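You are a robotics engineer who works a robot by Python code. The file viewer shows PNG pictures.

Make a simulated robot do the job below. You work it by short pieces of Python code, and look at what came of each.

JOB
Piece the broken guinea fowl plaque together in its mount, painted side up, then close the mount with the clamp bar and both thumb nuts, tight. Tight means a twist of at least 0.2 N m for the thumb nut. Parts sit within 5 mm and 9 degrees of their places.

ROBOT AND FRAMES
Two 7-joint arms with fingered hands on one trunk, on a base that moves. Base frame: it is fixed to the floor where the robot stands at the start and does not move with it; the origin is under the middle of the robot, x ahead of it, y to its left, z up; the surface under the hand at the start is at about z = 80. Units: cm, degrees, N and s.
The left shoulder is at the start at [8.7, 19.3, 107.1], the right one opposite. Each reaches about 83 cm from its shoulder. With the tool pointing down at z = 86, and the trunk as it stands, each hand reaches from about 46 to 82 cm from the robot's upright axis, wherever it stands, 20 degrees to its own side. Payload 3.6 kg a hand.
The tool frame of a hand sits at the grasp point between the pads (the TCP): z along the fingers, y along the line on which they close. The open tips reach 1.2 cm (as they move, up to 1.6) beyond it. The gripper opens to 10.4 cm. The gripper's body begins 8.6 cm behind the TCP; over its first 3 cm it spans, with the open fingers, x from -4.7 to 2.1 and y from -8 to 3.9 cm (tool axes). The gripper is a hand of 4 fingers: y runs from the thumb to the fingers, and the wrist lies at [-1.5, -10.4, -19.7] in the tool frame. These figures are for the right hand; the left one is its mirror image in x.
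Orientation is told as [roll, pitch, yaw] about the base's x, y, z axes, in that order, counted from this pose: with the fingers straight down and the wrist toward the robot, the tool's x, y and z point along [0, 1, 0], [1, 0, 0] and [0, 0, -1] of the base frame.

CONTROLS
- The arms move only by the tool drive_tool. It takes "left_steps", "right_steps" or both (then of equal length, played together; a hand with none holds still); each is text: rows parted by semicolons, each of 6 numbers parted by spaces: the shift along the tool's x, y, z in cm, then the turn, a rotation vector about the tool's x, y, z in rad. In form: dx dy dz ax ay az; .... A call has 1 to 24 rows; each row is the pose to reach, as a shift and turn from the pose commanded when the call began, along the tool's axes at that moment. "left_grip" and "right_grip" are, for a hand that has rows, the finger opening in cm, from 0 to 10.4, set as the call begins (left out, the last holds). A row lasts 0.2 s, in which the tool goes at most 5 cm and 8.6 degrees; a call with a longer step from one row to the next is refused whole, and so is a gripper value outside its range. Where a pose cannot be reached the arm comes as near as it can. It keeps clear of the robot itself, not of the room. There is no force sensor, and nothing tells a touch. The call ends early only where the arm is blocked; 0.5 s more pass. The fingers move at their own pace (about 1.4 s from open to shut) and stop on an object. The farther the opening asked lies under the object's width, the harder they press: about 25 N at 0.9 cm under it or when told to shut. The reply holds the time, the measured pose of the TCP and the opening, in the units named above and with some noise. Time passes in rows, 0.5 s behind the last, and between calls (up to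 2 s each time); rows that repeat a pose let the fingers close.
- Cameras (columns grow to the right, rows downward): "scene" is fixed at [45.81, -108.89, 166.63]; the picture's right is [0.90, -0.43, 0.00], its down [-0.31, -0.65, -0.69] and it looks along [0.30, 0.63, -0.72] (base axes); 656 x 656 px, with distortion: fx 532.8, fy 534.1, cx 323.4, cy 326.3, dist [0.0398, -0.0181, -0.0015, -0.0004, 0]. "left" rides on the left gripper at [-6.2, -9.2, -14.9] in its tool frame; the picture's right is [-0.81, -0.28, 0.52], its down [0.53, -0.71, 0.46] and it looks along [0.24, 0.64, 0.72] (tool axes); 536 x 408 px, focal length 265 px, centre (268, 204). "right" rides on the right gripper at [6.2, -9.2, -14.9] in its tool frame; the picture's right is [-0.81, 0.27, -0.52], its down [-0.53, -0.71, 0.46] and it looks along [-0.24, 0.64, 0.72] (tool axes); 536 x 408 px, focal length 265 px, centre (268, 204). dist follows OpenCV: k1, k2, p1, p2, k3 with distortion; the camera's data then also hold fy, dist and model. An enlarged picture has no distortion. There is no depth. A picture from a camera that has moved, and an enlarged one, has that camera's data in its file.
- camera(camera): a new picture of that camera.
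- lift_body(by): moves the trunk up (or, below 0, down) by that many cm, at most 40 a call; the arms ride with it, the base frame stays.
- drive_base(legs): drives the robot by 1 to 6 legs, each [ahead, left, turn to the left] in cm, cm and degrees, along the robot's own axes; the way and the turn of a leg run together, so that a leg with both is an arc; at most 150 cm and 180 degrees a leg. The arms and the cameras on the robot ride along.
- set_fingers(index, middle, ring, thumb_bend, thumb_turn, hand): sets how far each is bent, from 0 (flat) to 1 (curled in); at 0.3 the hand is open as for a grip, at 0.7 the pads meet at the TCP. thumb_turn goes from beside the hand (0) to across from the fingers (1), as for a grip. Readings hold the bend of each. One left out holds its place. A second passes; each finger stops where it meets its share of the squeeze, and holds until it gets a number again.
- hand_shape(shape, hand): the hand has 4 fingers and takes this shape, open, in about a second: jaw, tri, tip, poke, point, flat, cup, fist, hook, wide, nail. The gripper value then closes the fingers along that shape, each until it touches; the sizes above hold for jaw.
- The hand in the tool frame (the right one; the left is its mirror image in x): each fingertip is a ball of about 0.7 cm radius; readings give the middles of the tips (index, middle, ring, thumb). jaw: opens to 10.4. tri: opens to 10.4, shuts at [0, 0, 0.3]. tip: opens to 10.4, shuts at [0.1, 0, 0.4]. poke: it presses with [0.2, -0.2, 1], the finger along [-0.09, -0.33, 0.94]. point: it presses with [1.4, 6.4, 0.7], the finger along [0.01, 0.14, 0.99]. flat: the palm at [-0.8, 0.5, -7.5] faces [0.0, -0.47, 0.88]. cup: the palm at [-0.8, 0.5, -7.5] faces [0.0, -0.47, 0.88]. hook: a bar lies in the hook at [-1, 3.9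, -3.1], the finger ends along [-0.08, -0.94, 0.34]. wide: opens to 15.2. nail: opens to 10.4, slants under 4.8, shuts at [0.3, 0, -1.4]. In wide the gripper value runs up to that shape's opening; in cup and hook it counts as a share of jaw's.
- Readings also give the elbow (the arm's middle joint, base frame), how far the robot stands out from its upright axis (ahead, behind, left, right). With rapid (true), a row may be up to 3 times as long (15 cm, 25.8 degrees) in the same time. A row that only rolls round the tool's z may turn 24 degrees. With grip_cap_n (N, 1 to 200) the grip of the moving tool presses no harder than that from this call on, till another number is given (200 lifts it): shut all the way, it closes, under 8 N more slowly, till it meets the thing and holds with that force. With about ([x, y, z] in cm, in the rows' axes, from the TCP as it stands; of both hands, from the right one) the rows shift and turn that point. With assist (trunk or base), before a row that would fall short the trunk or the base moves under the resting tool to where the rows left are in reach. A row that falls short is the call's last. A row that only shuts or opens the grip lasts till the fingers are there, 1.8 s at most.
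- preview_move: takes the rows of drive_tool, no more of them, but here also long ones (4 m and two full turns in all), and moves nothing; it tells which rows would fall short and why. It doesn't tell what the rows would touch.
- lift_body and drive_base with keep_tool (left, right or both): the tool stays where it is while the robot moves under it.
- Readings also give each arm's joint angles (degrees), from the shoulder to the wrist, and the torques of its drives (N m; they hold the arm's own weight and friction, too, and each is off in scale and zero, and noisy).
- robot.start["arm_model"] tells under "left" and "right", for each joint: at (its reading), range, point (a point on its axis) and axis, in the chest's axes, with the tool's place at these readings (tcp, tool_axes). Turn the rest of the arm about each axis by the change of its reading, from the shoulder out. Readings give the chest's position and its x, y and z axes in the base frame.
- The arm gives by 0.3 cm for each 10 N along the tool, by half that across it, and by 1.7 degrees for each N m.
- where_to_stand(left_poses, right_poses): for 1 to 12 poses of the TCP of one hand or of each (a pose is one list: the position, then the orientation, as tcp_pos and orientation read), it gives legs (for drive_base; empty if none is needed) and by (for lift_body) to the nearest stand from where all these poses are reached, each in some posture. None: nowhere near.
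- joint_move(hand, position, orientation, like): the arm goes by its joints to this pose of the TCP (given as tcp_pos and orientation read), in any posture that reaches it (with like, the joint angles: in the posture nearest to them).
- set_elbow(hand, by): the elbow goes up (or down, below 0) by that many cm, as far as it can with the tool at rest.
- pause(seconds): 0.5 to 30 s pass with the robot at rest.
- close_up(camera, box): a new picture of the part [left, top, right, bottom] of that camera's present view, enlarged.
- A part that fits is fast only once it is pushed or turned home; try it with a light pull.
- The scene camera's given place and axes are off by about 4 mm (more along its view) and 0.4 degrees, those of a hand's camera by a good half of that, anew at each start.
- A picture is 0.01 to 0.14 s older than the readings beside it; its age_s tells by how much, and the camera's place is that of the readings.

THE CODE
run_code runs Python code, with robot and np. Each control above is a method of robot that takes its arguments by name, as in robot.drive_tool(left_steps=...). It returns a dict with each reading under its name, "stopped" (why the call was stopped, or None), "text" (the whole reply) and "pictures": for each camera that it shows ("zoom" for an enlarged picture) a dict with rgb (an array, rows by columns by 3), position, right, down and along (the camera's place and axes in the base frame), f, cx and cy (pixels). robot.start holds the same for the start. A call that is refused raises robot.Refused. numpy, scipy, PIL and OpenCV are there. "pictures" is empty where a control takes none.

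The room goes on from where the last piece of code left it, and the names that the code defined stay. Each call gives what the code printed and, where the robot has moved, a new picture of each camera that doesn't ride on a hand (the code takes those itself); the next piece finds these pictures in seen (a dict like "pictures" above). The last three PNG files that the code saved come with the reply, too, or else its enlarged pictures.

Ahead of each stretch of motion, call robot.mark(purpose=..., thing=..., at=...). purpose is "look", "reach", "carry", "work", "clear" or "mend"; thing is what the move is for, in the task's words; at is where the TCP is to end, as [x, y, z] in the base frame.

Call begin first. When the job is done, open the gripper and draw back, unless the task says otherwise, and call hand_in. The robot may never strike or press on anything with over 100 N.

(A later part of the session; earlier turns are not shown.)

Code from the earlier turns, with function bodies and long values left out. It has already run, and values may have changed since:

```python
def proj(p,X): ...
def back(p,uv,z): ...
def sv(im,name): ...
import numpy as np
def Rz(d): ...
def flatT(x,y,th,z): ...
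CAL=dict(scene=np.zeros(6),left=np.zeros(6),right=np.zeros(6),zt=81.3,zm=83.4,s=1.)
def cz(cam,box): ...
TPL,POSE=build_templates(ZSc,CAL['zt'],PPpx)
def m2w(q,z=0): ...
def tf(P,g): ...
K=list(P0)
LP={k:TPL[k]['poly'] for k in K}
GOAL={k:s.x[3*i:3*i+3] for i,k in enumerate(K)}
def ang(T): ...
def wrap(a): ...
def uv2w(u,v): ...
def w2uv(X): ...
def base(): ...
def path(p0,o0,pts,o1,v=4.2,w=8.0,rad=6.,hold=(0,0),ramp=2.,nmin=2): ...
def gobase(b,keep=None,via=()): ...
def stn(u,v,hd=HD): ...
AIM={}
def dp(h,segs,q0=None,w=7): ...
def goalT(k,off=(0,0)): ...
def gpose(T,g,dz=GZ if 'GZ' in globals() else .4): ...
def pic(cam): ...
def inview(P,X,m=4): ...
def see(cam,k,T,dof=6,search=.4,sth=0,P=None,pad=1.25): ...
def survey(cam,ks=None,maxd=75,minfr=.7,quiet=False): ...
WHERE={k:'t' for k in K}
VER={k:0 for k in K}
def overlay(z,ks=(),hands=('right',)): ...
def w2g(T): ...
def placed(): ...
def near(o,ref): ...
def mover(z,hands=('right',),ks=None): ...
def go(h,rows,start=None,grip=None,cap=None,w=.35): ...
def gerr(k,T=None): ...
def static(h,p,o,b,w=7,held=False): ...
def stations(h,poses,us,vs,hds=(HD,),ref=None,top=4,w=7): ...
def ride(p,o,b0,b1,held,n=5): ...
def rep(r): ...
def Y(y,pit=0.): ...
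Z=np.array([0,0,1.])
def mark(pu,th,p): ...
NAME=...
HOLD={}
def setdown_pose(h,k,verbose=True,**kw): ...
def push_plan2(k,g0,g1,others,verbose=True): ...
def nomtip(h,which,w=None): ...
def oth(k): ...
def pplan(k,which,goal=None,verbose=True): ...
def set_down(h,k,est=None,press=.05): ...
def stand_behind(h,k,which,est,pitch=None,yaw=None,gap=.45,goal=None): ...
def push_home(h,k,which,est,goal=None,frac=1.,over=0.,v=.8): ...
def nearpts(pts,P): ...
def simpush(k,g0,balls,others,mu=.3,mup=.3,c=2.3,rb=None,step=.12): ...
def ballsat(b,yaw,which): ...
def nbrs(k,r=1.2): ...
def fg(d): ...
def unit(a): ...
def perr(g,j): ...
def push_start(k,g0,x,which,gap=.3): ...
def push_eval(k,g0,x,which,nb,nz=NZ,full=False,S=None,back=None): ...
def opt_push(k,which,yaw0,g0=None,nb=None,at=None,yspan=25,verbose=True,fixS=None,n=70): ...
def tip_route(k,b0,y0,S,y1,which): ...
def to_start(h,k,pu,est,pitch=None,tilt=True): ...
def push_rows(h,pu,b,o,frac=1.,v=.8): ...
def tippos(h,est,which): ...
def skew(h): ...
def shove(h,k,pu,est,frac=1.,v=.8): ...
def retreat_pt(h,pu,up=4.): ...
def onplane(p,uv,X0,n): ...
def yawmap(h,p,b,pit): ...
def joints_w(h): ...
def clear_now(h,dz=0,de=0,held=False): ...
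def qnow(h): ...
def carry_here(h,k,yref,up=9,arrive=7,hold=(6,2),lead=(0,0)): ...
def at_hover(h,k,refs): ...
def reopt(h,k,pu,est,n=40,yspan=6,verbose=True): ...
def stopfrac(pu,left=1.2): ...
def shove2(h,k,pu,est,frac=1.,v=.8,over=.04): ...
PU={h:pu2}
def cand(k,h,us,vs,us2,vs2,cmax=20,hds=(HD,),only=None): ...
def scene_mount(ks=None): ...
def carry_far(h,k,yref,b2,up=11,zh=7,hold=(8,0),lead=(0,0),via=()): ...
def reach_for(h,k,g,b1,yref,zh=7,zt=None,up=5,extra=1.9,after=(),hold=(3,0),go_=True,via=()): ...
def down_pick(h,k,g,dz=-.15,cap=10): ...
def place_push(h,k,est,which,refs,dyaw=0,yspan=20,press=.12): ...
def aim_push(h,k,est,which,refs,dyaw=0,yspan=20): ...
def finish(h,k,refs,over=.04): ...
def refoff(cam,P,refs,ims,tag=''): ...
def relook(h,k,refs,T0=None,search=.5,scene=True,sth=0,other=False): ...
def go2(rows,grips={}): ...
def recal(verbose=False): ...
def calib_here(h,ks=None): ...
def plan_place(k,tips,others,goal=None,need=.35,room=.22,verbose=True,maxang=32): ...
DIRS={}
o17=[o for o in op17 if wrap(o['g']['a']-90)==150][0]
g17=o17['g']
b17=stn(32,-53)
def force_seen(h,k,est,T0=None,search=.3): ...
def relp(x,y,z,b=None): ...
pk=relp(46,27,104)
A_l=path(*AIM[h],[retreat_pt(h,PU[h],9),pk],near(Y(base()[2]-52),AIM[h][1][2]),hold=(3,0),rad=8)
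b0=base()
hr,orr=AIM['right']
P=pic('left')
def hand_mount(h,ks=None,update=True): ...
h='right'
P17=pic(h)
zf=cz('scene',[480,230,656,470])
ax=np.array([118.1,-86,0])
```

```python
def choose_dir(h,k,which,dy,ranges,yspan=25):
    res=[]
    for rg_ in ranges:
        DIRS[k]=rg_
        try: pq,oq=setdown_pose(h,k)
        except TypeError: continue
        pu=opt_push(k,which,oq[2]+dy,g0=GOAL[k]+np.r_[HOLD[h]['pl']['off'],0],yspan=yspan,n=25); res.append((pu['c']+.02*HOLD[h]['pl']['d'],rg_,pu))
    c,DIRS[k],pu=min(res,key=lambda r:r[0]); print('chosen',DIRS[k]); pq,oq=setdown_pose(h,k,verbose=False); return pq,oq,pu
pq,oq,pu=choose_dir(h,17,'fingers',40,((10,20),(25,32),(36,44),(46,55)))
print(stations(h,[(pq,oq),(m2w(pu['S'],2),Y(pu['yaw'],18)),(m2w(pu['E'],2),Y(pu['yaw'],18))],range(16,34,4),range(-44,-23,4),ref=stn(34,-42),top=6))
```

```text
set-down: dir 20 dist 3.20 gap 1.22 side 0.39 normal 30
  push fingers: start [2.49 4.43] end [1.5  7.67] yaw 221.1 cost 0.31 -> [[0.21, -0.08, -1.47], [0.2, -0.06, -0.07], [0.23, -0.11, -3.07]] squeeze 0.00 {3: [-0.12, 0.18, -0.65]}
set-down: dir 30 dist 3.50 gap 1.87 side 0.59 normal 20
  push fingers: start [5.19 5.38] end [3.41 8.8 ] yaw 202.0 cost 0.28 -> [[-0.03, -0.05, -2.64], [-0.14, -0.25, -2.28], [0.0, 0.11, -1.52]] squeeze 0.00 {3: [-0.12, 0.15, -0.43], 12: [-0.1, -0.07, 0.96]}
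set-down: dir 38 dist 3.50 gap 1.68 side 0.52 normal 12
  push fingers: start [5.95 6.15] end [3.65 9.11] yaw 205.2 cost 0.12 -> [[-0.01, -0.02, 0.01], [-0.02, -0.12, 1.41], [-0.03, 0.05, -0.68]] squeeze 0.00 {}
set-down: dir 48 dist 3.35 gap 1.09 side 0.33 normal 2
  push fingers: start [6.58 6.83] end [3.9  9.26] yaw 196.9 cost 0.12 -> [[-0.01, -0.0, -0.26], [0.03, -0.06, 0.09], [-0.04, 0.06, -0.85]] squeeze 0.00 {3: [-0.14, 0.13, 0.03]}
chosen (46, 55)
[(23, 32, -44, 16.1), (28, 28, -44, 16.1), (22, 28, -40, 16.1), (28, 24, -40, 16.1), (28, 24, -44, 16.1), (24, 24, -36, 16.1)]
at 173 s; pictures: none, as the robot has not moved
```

```python
DIRS[17]=(40,46); R_=[2,12,3,6,7,14]
carry_far(h,17,165,stn(27,-42),up=15,zh=9,hold=(16,0),lead=(-1,1.5),via=[np.r_[uv2w(80,-68),97]])
est=at_hover(h,17,R_)
```

```text
set-down: dir 40 dist 3.50 gap 1.55 side 0.47 normal 10
  cost 15 margin 28 clear 1.9 stand psi [100, 90, 85, 85, 85, 85, 85, 85, 85, 85, 85, 85, 85, 85, 85, 85, 85, 85, 85] end q [100, 17, -98, 105, 105, -65, -68]
  preview: ok
t=179.0 right [ 71.93 -26.88  92.26] [1.000e-01 2.000e-01 1.647e+02] err [ 0.12 -0.15 -0.23] [ 0.1  0.2 -0. ] open 4.24 q [111  18 -92 110 114 -68 -62] elb [ 89. -56. 113.]
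t=181.0 base [ 38.02 -32.52  16.  ] uv [ 27.5 -41.8] aim [ 37.6 -32.9  16.1]
t=182.3 right [ 63.19 -17.89  85.52] [2.000e-01 1.000e-01 1.648e+02] err [-0.59 -0.27  0.03] [0.2 0.1 0.5] open 4.24 q [104  17 -98 108 108 -64 -66] elb [ 80. -47. 110.]
  held: pos [ 0.07 -0.59 -0.23] tilt [0.3 0.1] yaw 118.9 5.2 0.45 open 4.24
   ref 2 [ 0.    0.01 -0.  ] 1.0 0.36
   ref 12 [ 0.02 -0.04  0.04] 0.5 0.72
  true-aim [-0.29 -0.15  0.04]
at 182 s; pictures: scene, a.png, b.png
```

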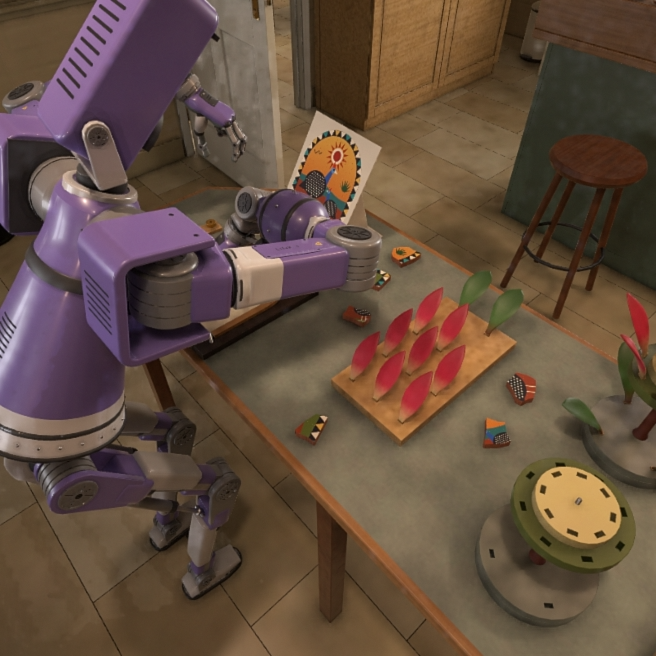

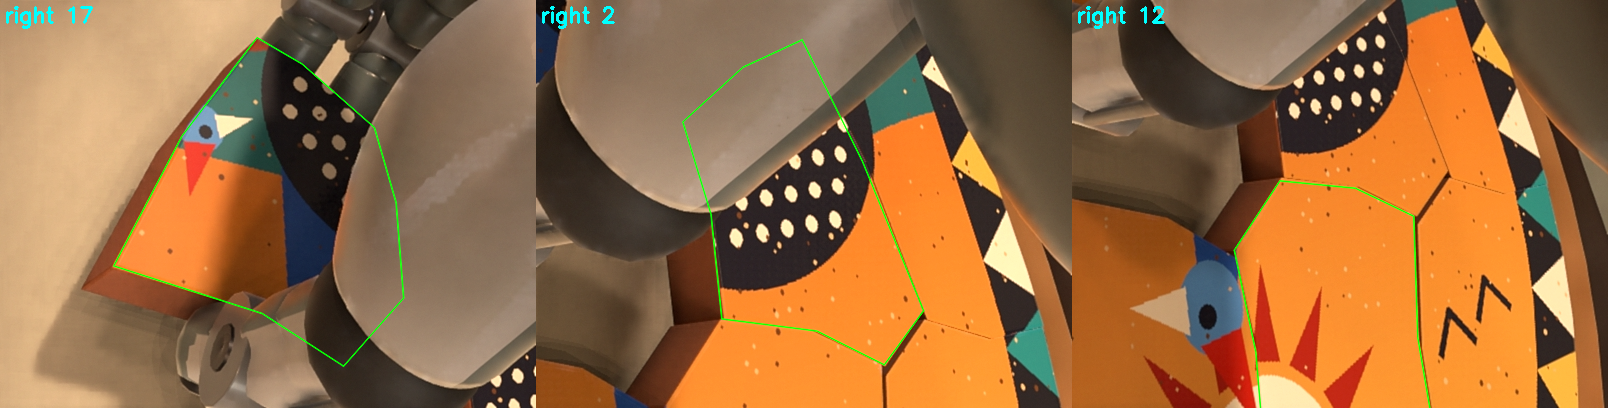

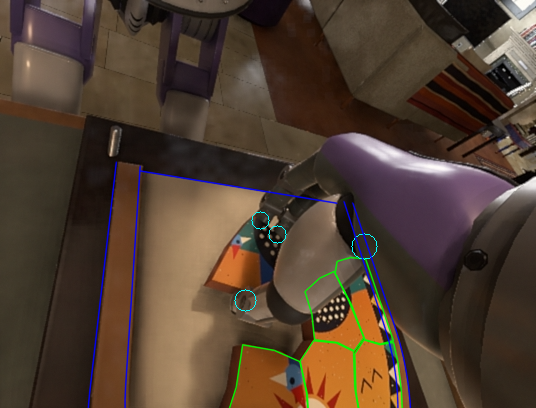

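```python
est,pu,fr=place_push(h,17,est,'fingers',R_,dyaw=38,yspan=22)
```

```text
set-down: dir 40 dist 3.65 gap 1.64 side 0.47 normal 10
t=183.6 right [ 63.79 -17.48  83.3 ] [-3.000e-01  1.000e-01  1.655e+02] err [-0.17 -0.06  0.07] [-0.2  0.2  0.2] open 4.24 q [102  16 -99 104 106 -64 -70] elb [ 80. -47. 108.]
t=184.9 right [ 63.79 -17.47  83.33] [-3.000e-01  1.000e-01  1.655e+02] err [-0.17 -0.05  0.1 ] [-0.2  0.2  0.2] open 5.9 q [102  16 -99 104 106 -64 -69] elb [ 80. -46. 108.]
[[0.88, 3.75, 0.46], [-0.79, 3.53, 0.38], [-2.48, -0.71, -5.71], [-0.04, -3.77, 0.34]]
   ref 12 [0.04 0.12 0.06] -0.0 0.6 0.77
   ref 3 [0.04 0.11 0.07] 0.1 1.6 0.6
   hand  [ 2.42 -2.74 -0.31] dz -0.15 5.8 0.52 
  shard 17 off goal [ 2.37 -2.65 -0.29] hand true-aim [-0.13  0.06  0.15]
  push fingers: start [6.32 6.13] end [3.79 8.99] yaw 189.0 cost 0.19 -> [[0.01, -0.0, 0.11], [0.02, -0.07, 0.78], [-0.01, 0.06, -0.47]] squeeze 0.00 {3: [-0.14, 0.13, 0.07]}
t=187.4 right [ 65.99 -21.17  84.49] [ -0.2  16.5 189. ] err [-0.23 -0.22  0.04] [-0.4 -0.1  0.2] open 5.98 q [ 111   14 -105  113   98  -72  -77] elb [ 81. -45. 113.]
   ref 2 [ 0.13  0.1  -0.04] 0.0 1.5 0.67
   ref 3 [0.13 0.06 0.01] 0.0 1.7 0.77
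   ref 6 [ 0.13  0.07 -0.03] -0.1 1.3 0.61
   hand  [ 2.29 -2.48 -3.84] dz -1.25 99.0 0.0 (not used)
   left ref 2 [ 0.1  -0.08 -0.07] -0.0 3.5 0.8
   left ref 12 [ 0.09 -0.05 -0.  ] -0.1 0.6 0.99
   left ref 3 [ 0.09 -0.07 -0.04] 0.0 1.8 0.98
   left ref 6 [ 0.11 -0.08 -0.05] 0.1 4.9 0.59
   left ref 7 [ 0.09 -0.08 -0.05] -0.1 1.7 0.99
   left ref 14 [ 0.1  -0.08 -0.04] 0.0 0.7 0.99
   other [ 2.43 -2.67 -0.18] 4.2 0.63
  shard 17 off goal [ 2.43 -2.67 -0.18] hand true-aim [-0.11 -0.14  0.02]
  tip along -0.15 across -0.12 height 0.89
t=188.9 right [ 67.51 -18.61  84.62] [  0.7  16.6 190.2] err [-0.17 -0.08  0.06] [ 0.3 -0.   0.3] open 5.96 q [ 112   10 -104  106  101  -74  -81] elb [ 80. -43. 113.]
  expected [ 0.87 -0.84 -1.13]
   ref 12 [0.16 0.1  0.01] -0.2 0.6 0.79
   ref 3 [0.14 0.11 0.01] -0.3 2.3 0.51
   ref 6 [ 0.19 -0.05  0.14] -0.1 1.0 0.3
   ref 7 [0.15 0.1  0.01] -0.1 1.3 0.68
   hand  [ 0.92 -1.14 -3.13] dz -0.12 99.0 0.0 (not used)
   left ref 2 [ 0.1  -0.08 -0.04] 0.0 2.8 0.87
   left ref 12 [ 0.09 -0.06 -0.  ] -0.1 0.6 0.99
   left ref 3 [ 0.08 -0.06 -0.01] 0.0 2.3 0.96
   left ref 6 [ 0.11 -0.08 -0.05] 0.0 4.9 0.59
   left ref 7 [ 0.08 -0.08 -0.04] -0.1 1.6 0.99
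   left ref 14 [ 0.1  -0.09 -0.04] 0.0 1.3 0.96
   other [ 0.92 -1.06 -0.64] 5.1 0.67
  shard 17 off goal [ 0.92 -1.06 -0.64] hand true-aim [-0.02 -0.    0.09]
  go on: tip gap -0.34, end shifted by [0.05 0.06], cost 0.08 -> 0.04, pred [-0.01 -0.02  0.33]
at 189 s; pictures: scene, a.png
```

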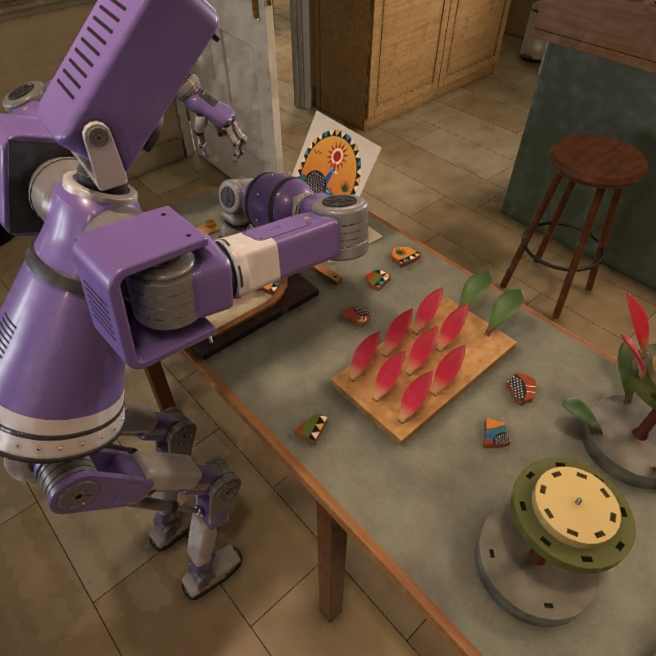

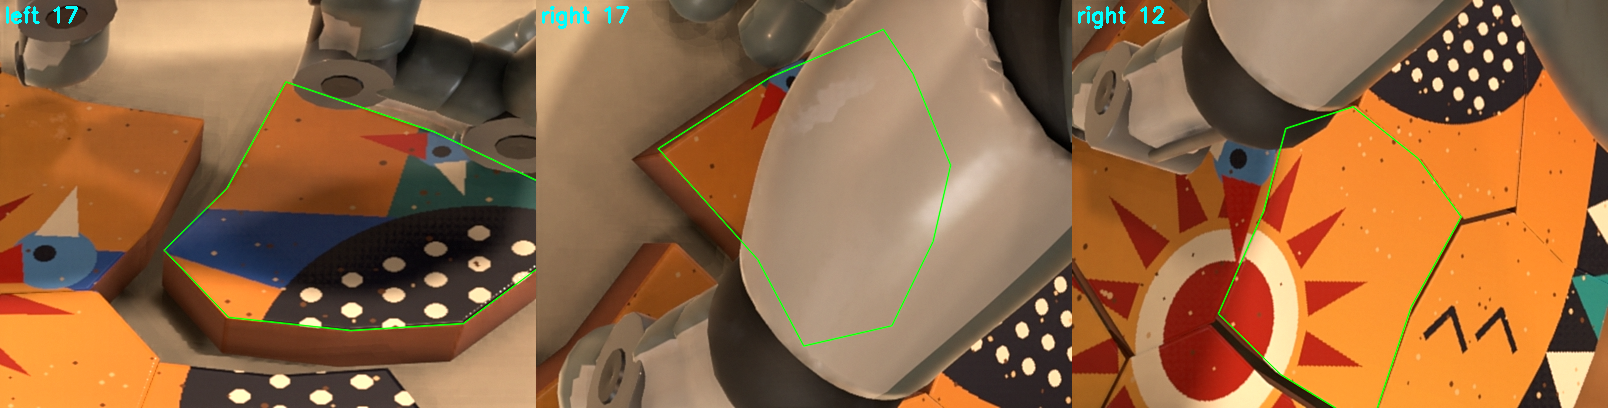

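```python
est=finish(h,17,R_,over=.03)
```

```text
t=190.2 right [ 68.26 -17.48  84.51] [  0.6  16.6 190.2] err [-0.26 -0.11  0.01] [ 0.2 -0.   0.3] open 5.96 q [ 112    8 -103  102  102  -75  -83] elb [ 80. -42. 113.]
  expected [-0.01 -0.01  0.26]
   ref 12 [ 0.07  0.1  -0.01] 0.0 0.9 0.57
   ref 3 [ 0.06  0.13 -0.01] -0.2 1.7 0.48
   ref 7 [ 0.07  0.11 -0.01] -0.1 1.7 0.87
   hand  [-0.03  0.51 -8.84] dz -0.93 99.0 0.0 (not used)
   left ref 2 [ 0.11 -0.08 -0.05] -0.0 2.6 0.89
   left ref 12 [ 0.08 -0.08  0.01] 0.1 0.8 0.93
   left ref 3 [ 0.09 -0.06 -0.01] 0.1 2.1 0.89
   left ref 6 [ 0.11 -0.09 -0.04] 0.1 4.8 0.6
   left ref 7 [ 0.09 -0.08 -0.03] -0.1 1.9 0.9
   left ref 14 [ 0.11 -0.09 -0.04] 0.0 2.1 0.98
   other [-0.01  0.03  0.02] 5.3 0.65
  shard 17 off goal [-0.01  0.03  0.02] hand true-aim [-0.19 -0.   -0.  ]
at 190 s; pictures: scene, a.png
```

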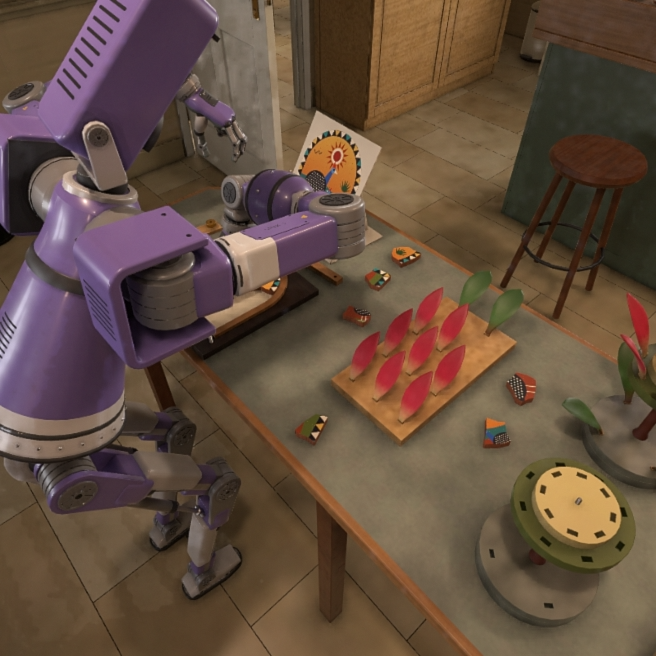

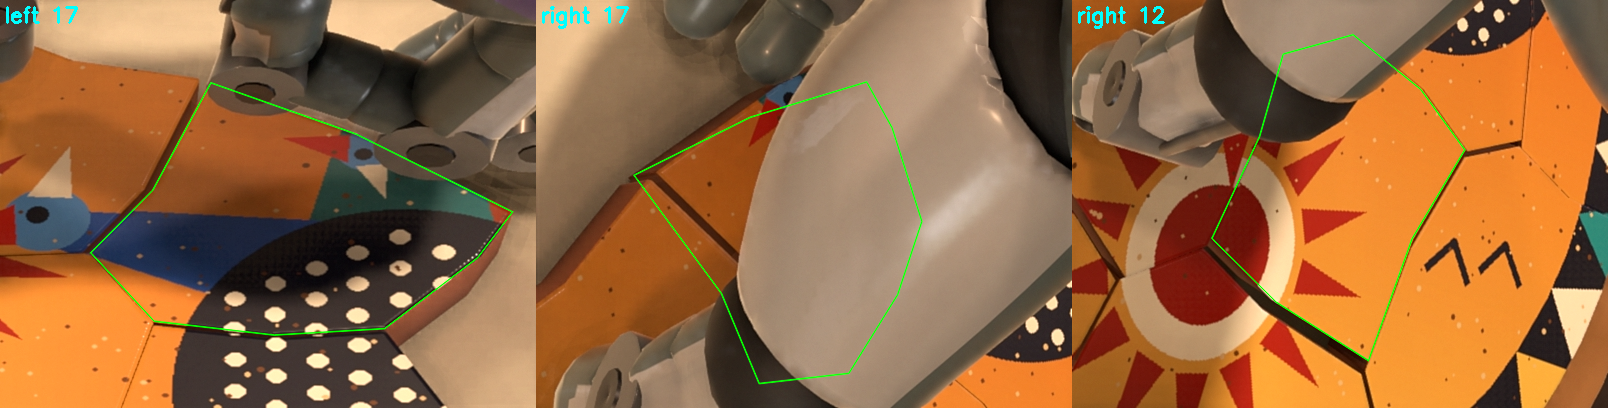

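```python
import inspect
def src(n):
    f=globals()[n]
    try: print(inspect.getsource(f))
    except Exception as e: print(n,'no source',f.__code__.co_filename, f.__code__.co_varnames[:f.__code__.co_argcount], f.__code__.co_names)
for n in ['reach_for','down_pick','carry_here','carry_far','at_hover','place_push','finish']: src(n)
```

```text
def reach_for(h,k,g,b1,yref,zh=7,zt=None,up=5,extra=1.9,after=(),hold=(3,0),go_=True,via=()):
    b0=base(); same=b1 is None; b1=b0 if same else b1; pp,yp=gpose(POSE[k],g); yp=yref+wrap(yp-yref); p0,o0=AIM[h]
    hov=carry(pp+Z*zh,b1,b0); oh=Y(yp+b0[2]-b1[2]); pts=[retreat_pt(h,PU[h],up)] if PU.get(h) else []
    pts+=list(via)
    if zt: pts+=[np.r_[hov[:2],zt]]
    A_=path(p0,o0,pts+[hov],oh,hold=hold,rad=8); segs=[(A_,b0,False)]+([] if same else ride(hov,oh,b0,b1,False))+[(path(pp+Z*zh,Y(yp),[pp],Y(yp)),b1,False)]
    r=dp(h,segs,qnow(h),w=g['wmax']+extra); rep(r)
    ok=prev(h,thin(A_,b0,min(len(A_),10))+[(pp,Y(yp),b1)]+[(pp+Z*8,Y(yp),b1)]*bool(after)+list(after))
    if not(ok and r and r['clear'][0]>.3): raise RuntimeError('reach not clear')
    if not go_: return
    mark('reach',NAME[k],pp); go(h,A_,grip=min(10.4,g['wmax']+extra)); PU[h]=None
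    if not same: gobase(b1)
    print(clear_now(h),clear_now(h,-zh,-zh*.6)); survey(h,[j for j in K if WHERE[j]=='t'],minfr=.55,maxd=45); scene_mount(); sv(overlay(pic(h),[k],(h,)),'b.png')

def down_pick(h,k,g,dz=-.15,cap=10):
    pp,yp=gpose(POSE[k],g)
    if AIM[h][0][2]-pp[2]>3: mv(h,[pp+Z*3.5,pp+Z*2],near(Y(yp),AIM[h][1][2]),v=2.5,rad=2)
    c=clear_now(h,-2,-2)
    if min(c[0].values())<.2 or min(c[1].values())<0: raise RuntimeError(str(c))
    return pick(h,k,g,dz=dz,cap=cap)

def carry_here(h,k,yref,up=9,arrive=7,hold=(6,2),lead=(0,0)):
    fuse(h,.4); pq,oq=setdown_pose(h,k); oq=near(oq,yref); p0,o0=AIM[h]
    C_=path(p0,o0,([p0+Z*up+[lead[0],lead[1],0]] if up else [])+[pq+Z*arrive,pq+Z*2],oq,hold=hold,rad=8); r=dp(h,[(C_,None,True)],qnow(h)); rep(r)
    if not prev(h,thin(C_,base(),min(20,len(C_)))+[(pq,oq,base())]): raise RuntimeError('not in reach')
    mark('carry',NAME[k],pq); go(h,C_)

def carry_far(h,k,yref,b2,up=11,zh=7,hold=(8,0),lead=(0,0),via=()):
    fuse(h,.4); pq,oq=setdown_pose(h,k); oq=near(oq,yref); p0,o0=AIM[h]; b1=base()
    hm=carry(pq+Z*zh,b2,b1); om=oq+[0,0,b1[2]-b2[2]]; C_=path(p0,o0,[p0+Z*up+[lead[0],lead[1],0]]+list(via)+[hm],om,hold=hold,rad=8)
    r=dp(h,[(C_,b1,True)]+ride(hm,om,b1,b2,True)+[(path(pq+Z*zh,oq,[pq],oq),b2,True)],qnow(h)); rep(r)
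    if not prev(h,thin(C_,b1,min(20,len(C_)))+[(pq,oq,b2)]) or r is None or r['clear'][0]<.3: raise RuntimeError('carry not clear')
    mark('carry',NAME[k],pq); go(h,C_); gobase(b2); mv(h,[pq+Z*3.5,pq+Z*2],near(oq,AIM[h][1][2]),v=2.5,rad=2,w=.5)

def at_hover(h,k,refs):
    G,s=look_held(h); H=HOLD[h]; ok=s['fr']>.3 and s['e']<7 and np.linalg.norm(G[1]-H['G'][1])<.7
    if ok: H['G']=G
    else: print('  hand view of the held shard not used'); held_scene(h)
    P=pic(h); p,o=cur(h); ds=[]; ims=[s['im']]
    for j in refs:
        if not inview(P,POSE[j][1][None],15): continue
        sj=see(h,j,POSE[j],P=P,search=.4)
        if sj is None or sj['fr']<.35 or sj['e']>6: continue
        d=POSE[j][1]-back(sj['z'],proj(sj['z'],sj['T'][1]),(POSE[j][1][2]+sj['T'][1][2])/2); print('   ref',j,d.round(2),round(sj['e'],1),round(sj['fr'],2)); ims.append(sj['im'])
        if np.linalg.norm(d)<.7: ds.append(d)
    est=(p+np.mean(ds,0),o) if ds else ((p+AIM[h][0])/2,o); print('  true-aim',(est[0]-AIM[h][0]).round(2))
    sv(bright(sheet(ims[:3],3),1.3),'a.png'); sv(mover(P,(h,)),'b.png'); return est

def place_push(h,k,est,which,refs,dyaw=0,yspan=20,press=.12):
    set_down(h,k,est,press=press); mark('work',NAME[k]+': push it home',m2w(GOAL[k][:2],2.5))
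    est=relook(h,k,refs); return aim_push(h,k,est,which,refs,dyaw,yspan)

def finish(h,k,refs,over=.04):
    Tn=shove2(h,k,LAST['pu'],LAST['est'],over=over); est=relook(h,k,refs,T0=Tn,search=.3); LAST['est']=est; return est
at 190 s; pictures: none, as the robot has not moved
```

```python
Ps=pic('scene'); sv(Ps['rgb'],'a.png'); Pl=pic('left'); sv(mover(Pl,()),'b.png'); sv(Pl['rgb'],'c.png')
print(base(), AIM, WHERE)
```

```text
[ 38.   -32.49  16.  ] {'right': (array([ 68.51755385, -17.37031062,  84.50046652]), array([  0.4       ,  16.64680987, 189.88576939])), 'left': (array([ 74.77023753,   6.22150901, 103.972     ]), array([  0.14,   0.  , -36.  ]))} {1: 't', 2: 'm', 3: 'm', 4: 't', 5: 't', 6: 'm', 7: 'm', 8: 't', 9: 't', 10: 't', 11: 'm', 12: 'm', 13: 't', 14: 'm', 15: 't', 16: 't', 17: 'm'}
at 190 s; pictures: a.png, b.png, c.png
```

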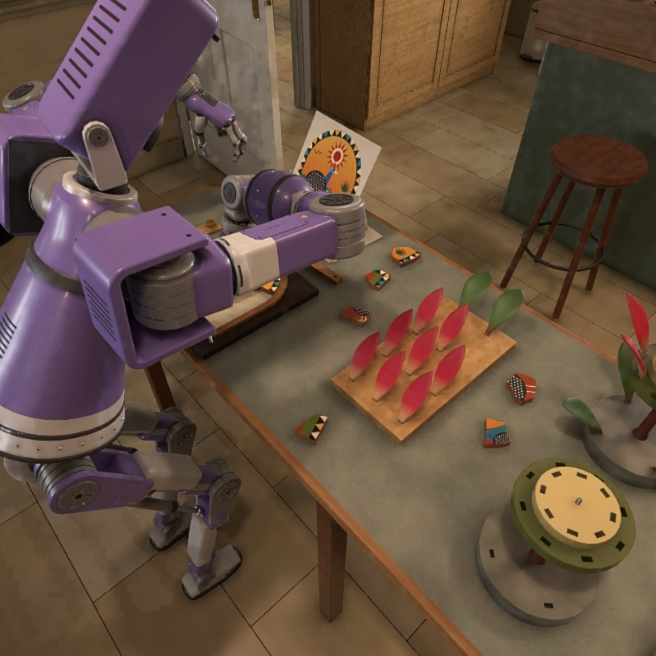

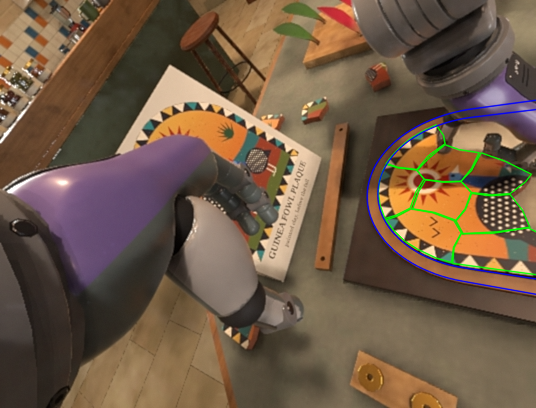

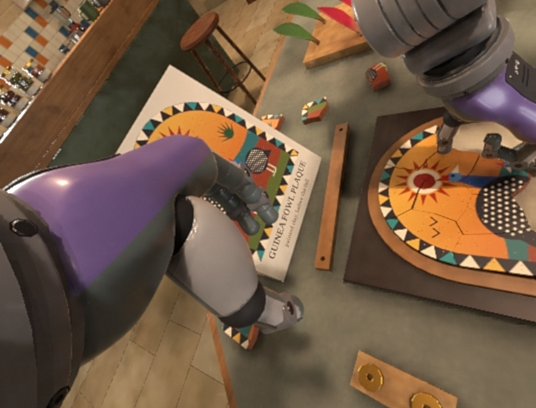

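```python
import cv2
def layout(extra=()):
    S=36; im=np.full((1000,1000,3),255,np.uint8); f=lambda P:np.round(np.c_[500+S*np.atleast_2d(P)[:,0],930-S*np.atleast_2d(P)[:,1]]).astype(np.int32)
    for k in K:
        P=tf(LP[k],GOAL[k]); cv2.polylines(im,[f(P)],True,(150,150,150),1)
        if WHERE[k]=='m':
            cv2.fillPoly(im,[f(tf(LP[k],w2g(POSE[k])))],(255,220,150)); cv2.polylines(im,[f(tf(LP[k],w2g(POSE[k])))],True,(200,60,0),1)
    for k in K: cv2.putText(im,str(k),tuple(f(GOAL[k][:2])[0].tolist()),0,.7,(0,0,0),2)
    for P,c in extra: cv2.polylines(im,[f(P)],True,c,2)
    return im
sv(layout(),'a.png')
print({k:GOAL[k].round(2).tolist() for k in K})
print({k:gerr(k) for k in placed()})
OP=cand(10,'right',[27,30,33,36],[-35,-38,-42,-46],[4,6,8,10,14],[-50,-46,-42,-38,-34])
```

```text
{1: [-3.32, 2.19, 0.01], 2: [-4.17, 11.53, 0.01], 3: [2.79, 15.84, 0.01], 4: [8.38, 7.65, 0.01], 5: [-8.06, 3.67, 0.01], 6: [-8.35, 10.53, 0.01], 7: [5.53, 19.57, 0.01], 8: [3.43, 5.05, 0.01], 9: [7.86, 2.29, 0.01], 10: [7.83, 13.63, 0.01], 11: [-6.89, 17.56, 0.01], 12: [-2.18, 16.25, 0.01], 13: [1.95, 1.79, 0.01], 14: [-1.0, 21.36, 0.01], 15: [4.24, 9.08, 0.01], 16: [-2.27, 6.77, 0.0], 17: [0.8, 11.3, 0.01]}
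{2: array([-0.03, -0.03,  0.96]), 3: array([-0.15,  0.11,  0.5 ]), 6: array([-0.  ,  0.07,  1.03]), 7: array([-0.03,  0.12, -0.28]), 11: array([-0.04,  0.03,  0.67]), 12: array([-0.07, -0.06,  1.25]), 14: array([-0.02,  0.12,  0.16]), 17: array([-0.01,  0.03,  0.02])}
a=-170 c=15 w=5.9 | pick yaw(rel)  178 hand clear 5.9 | place yaw -172 push dir -10 dist 2.9 gap 0.67 side 0.38 normal 23
a= -95 c=13 w=5.6 | pick yaw(rel) -107 hand clear -4.3 | place yaw  -97 push dir -20 dist 7.4 gap 1.23 side 0.17 normal  6
a= -65 c=19 w=6.1 | pick yaw(rel)  -77 hand clear -5.4 | place yaw  -67 push dir -22 dist 7.0 gap 0.80 side 0.12 normal  4
a=  10 c=13 w=5.9 | pick yaw(rel)   -2 hand clear 2.2 | place yaw    8 push dir  -5 dist 4.7 gap 0.58 side 0.27 normal 18
-170 fingers pick [] 
      place [(20, 14, -34, 16.1), (19, 14, -38, 16.1), (17, 14, -42, 16.1), (15, 10, -34, 16.1)]
10 thumb pick [(28, 30, -42, 16.1), (21, 27, -38, 16.1), (28, 30, -38, 16.1)] 
      place [(20, 14, -46, 16.1), (20, 14, -50, 16.1), (24, 10, -42, 16.1), (27, 10, -46, 16.1)]
at 190 s; pictures: a.png
```

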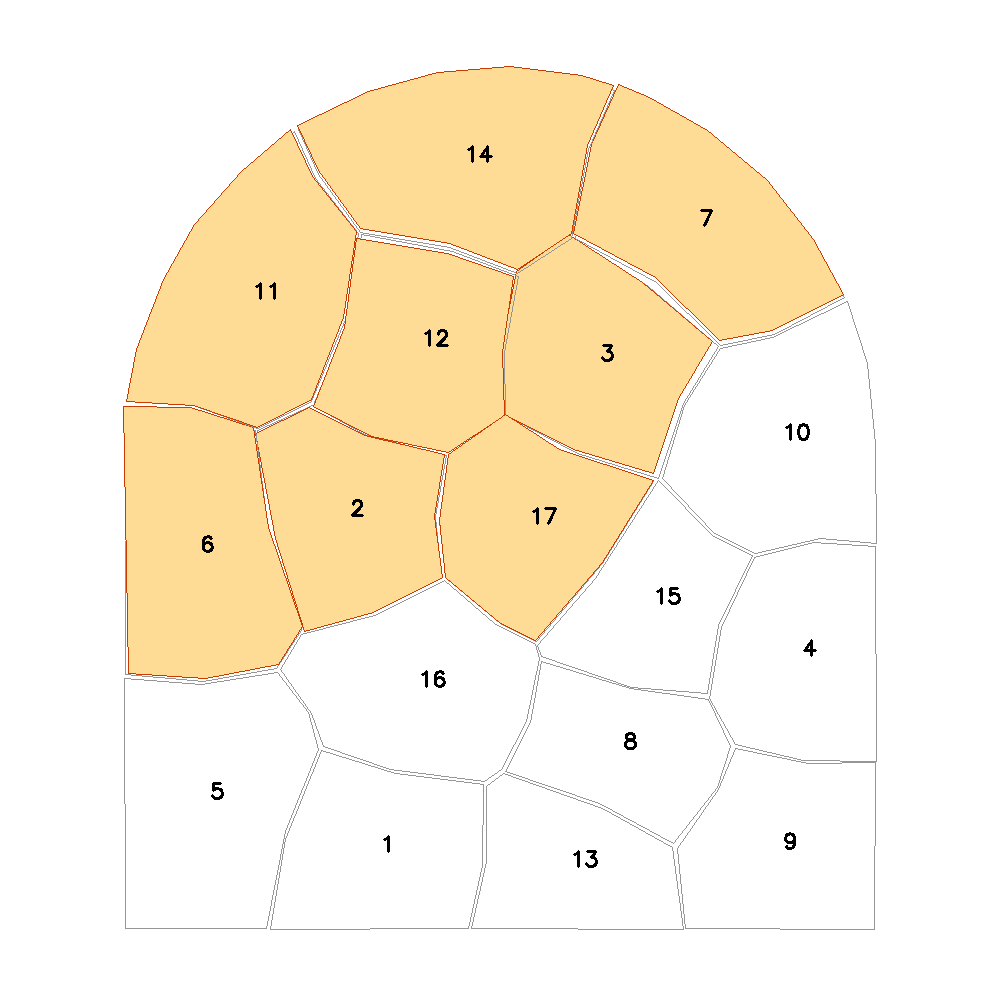

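```python
h='right'; k=10; g=OP[10]['g']; o_=OP[10]
print(w2uv(base()[:2]), POSE[10][1], o_['pp'], o_['yp'], g['wmax'])
for z in (0,8): print(static(h,o_['pp']+Z*z,[0,0,o_['yp']],base(),g['wmax']+1.9))
print(qnow(h))
try: reach_for(h,k,g,None,14,zh=7,up=6,go_=False)
except Exception as e: print(e)
```

```text
[ 27.49965477 -41.75367154] [110.34223066 -21.31274621  81.54287208] [110.352214   -21.31026326  81.44287208] 13.966653885400461 6.10857493681255
21.0969890420143
28.0
[ 111.6    8.1 -103.3  102.2  101.6  -74.7  -83. ]
  cost 11 margin 21 clear 0.4 card psi [90, 90, 90, 90, 90, 90, 90, 90, 90, 90, 90, 90, 90, 90, 90] end q [103, 11, -93, 41, 57, -46, 48]
  preview: ok
at 190 s; pictures: scene
```

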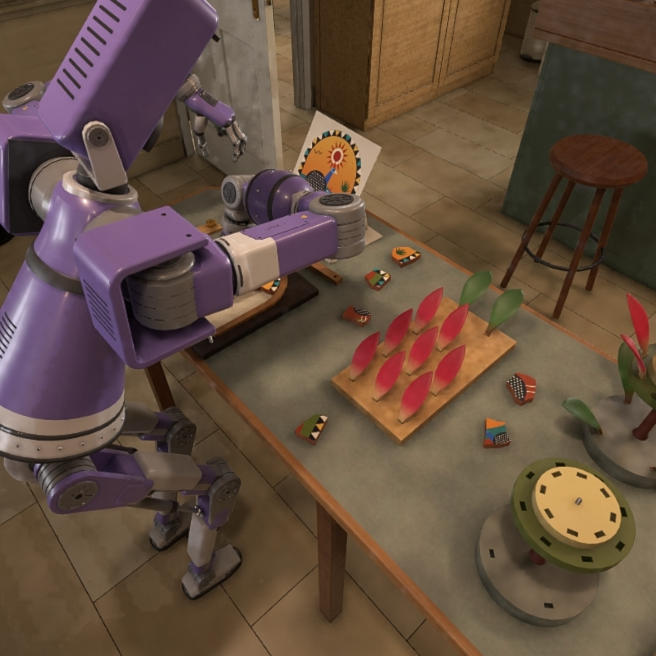

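```python
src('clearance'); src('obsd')
for via in ([np.r_[uv2w(78,-56),93]],[np.r_[uv2w(84,-57),93]],[np.r_[uv2w(84,-55),96]]):
    try: reach_for(h,k,g,None,14,zh=7,up=6,go_=False,via=via,hold=(3,6))
    except Exception as e: print(e)
```

```text
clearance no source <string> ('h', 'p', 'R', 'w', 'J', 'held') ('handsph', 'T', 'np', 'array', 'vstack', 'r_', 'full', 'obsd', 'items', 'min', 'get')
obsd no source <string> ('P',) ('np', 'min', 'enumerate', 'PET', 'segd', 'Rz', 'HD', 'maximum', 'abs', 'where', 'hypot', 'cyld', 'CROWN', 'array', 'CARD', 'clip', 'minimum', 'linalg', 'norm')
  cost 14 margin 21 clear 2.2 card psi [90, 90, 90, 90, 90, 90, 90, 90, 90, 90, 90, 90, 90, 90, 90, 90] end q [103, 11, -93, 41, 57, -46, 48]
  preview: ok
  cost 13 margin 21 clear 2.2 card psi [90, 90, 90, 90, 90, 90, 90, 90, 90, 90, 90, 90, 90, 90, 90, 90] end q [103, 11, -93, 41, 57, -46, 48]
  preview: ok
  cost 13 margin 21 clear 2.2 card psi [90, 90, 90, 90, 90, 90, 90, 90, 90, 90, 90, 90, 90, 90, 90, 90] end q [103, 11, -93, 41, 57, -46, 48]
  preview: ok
at 190 s; pictures: scene
```

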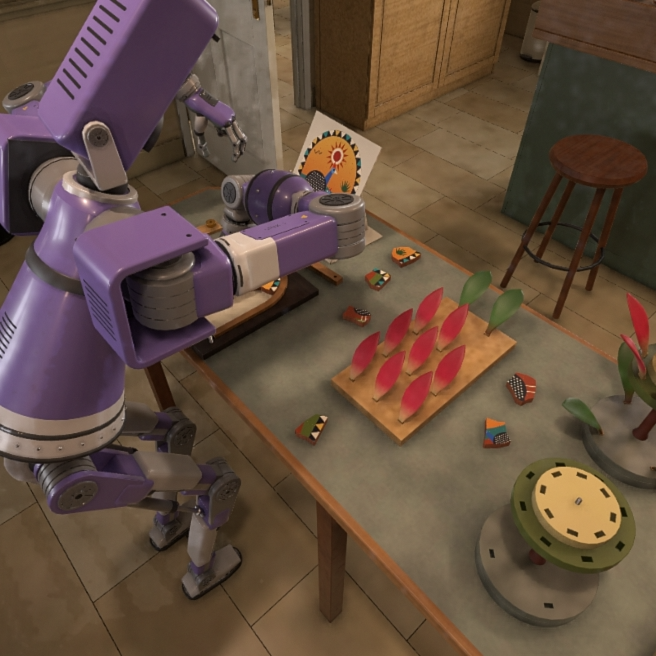

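```python
reach_for(h,k,g,None,14,zh=7,up=6,via=[np.r_[uv2w(82,-55),94]],hold=(3,6))
```

```text
cost 13 margin 21 clear 2.2 card psi [90, 90, 90, 90, 90, 90, 90, 90, 90, 90, 90, 90, 90, 90, 90, 90] end q [103, 11, -93, 41, 57, -46, 48]
  preview: ok
t=196.5 right [110.27 -21.13  88.32] [ 0.3  0.  14.4] err [-0.08  0.18 -0.12] [0.3 0.  0.4] open 8.15 q [ 112   15 -101   51   65  -50   51] elb [ 81. -46. 114.]
({'petal': 15.7, 'board': 16.0, 'stand': 43.9, 'card': 4.6}, {'petal': 15.3, 'board': 23.1, 'stand': 35.6, 'card': 15.3}) ({'petal': 14.7, 'board': 13.3, 'stand': 43.9, 'card': 2.2}, {'petal': 10.6, 'board': 17.8, 'stand': 35.6, 'card': 13.2})
right 10(-0.25,0.06,dz-0.07,-0.0|0.77)
  in the mount (scene):
at 196 s; pictures: scene, b.png
```

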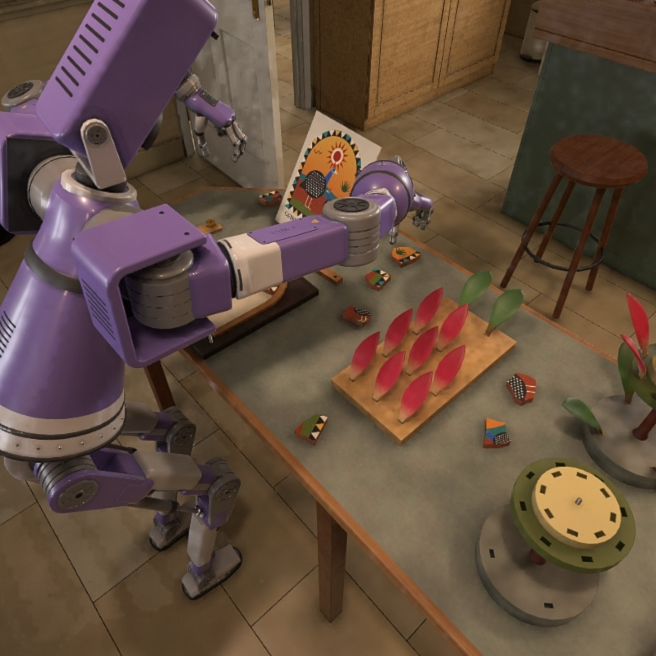

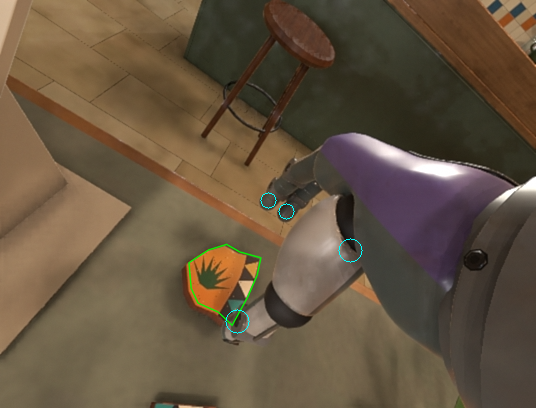

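```python
recal(); down_pick(h,k,g,dz=-.2,cap=12)
```

```text
t=197.6 right [110.07 -21.39  83.5 ] [ 0.2 -0.1 14.5] err [-0.27 -0.1   0.04] [ 0.2 -0.1  0.5] open 8.15 q [ 108   13 -103   46   64  -45   51] elb [ 80. -45. 111.]
  shard seen off by [-0.19  0.03 -0.  ] 0.1 4.2 0.64
t=198.8 right [110.31 -21.03  81.18] [-0.1  0.2 13.8] err [-0.02  0.16 -0.05] [0.  0.1 0.1] open 8.14 q [ 105    9 -102   38   65  -43   49] elb [ 80. -43. 110.]
  open: pos [-0.32  0.08 -0.1 ] tilt [-0.1 -0.2] yaw -99.7 wanted [-0.   -0.01] 5.2 0.49
t=200.9 right [110.31 -21.04  81.17] [-0.2  0.1 13.8] err [-0.02  0.15 -0.06] [-0.1  0.   0.1] open 5.18 q [ 105    9 -102   39   64  -43   49] elb [ 80. -43. 110.]
[[0.9, 3.13, 0.5], [-0.82, 3.32, 0.43], [-2.52, -0.67, -6.15], [0.01, -3.62, 0.28]]
  held: pos [-0.35  0.   -0.06] tilt [-0.1 -0.2] yaw -100.1 5.0 0.44 width 5.88
at 201 s; pictures: scene, a.png
```

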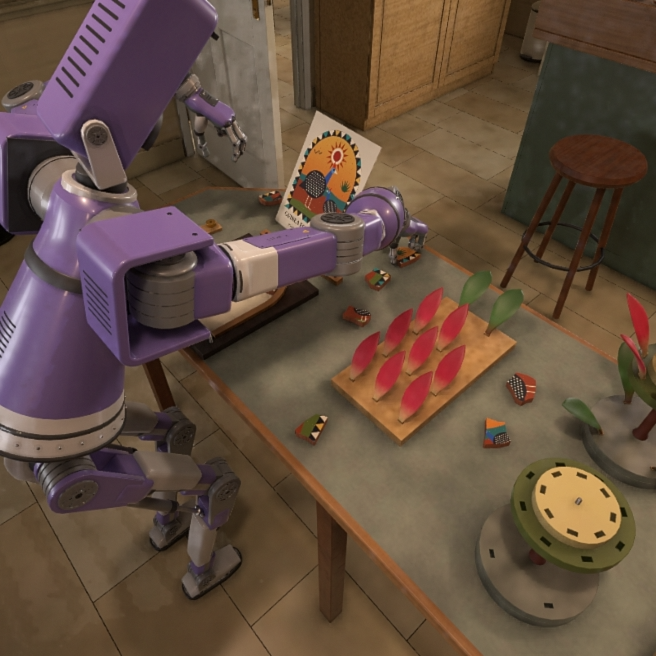

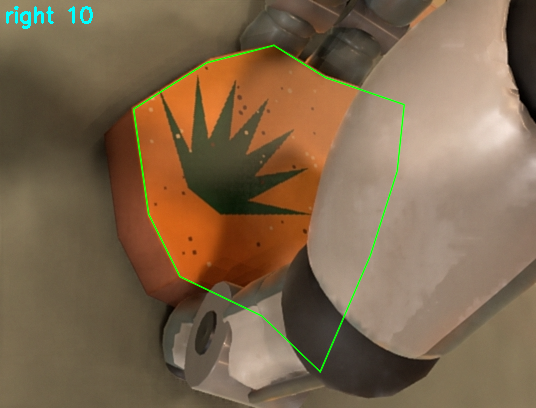

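```python
pq,oq,pu=choose_dir(h,k,'thumb',0,[(-12,-8),(-7,-3),(-2,2)])
print(pq,oq,pu)
pg=gpose(goalT(k),g)[0]
print(stations(h,[(pq,oq),(pq+Z,[0,-18,oq[2]]),(pg+Z,[0,-18,oq[2]])],[8,10,12,14,16,18],[-56,-52,-48,-44,-40],ref=base(),top=8))
```

```text
set-down: dir -10 dist 7.25 gap 1.43 side 0.38 normal 23
  push thumb: start [5.61 2.31] end [6.86 9.75] yaw 24.6 cost 0.13 -> [[0.06, 0.02, -2.05], [0.05, 0.08, -1.84], [0.07, -0.05, -2.33]] squeeze 0.00 {}
set-down: dir -5 dist 5.90 gap 0.68 side 0.27 normal 18
  push thumb: start [6.36 3.55] end [6.86 9.75] yaw 24.6 cost 0.13 -> [[0.06, 0.02, -2.09], [0.05, 0.08, -1.86], [0.08, -0.05, -2.33]] squeeze 0.00 {}
chosen (-7, -3)
[ 64.3485674  -21.69631557  83.57681974] [ 0.          0.         24.59558872] {'S': array([6.36185673, 3.54752995]), 'E': array([6.85836188, 9.74768178]), 'yaw': np.float64(24.595588719968944), 'c': np.float64(0.1313195644261544), 'pred': {10: array([ 7.89076349, 13.64396982, -0.02775133]), 3: array([ 2.63590413, 15.94328445,  0.01761988]), 7: array([5.49636618e+00, 1.96949531e+01, 4.05031756e-03]), 17: array([7.93423696e-01, 1.13225008e+01, 8.07342520e-03])}, 'which': 'thumb', 'x': array([ 6.85836188,  9.74768178,  1.49088733, 24.59558872])}
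[(22, 12, -44, 16.1), (22, 12, -48, 16.1), (21, 10, -40, 16.1), (25, 10, -44, 16.1), (21, 12, -52, 16.1), (25, 10, -48, 16.1), (24, 8, -40, 16.1), (28, 8, -44, 16.1)]
at 201 s; pictures: none, as the robot has not moved
```

```python
carry_far(h,k,24,stn(11,-46),up=7,zh=7,hold=(5,0),lead=(-1.5,-1.5)); est=at_hover(h,k,[3,17,7,2,12])
```

```text
set-down: dir -5 dist 5.90 gap 0.68 side 0.27 normal 18
  cost 10 margin 23 clear 0.6 card psi [95, 95, 95, 95, 95, 95, 95, 95, 95, 95, 95, 95, 95, 95, 95, 95, 95, 95, 95, 95] end q [108, 13, -108, 110, 36, -80, 101]
  preview: ok
t=203.5 right [ 79.04 -13.02  90.52] [ 0.   0.  24.3] err [-0.02  0.09 -0.06] [ 0.   0.  -0.2] open 5.18 q [ 119   13 -105  115   48  -82  102] elb [ 81. -44. 117.]
t=205.3 base [ 23.83 -41.32  16.4 ] uv [ 11.4 -46.3] aim [ 23.3 -41.1  16.1]
t=206.6 right [ 64.18 -21.67  85.55] [-0.1  0.2 24.4] err [-0.17  0.03 -0.03] [-0.1  0.2 -0.2] open 5.11 q [ 114   12 -109  112   41  -79  104] elb [ 66. -53. 114.]
  held: pos [-0.21 -0.25 -0.11] tilt [-0.1 -0.2] yaw -101.5 5.1 0.45 open 5.11
   ref 3 [0.19 0.07 0.04] 1.1 0.94
   ref 17 [0.2  0.02 0.03] 1.0 1.0
   ref 7 [0.2  0.05 0.04] 1.8 0.36
   ref 2 [0.22 0.1  0.02] 1.6 0.96
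   ref 12 [0.19 0.06 0.04] 0.6 0.99
  true-aim [0.11 0.07 0.02]
at 207 s; pictures: scene, a.png, b.png
```

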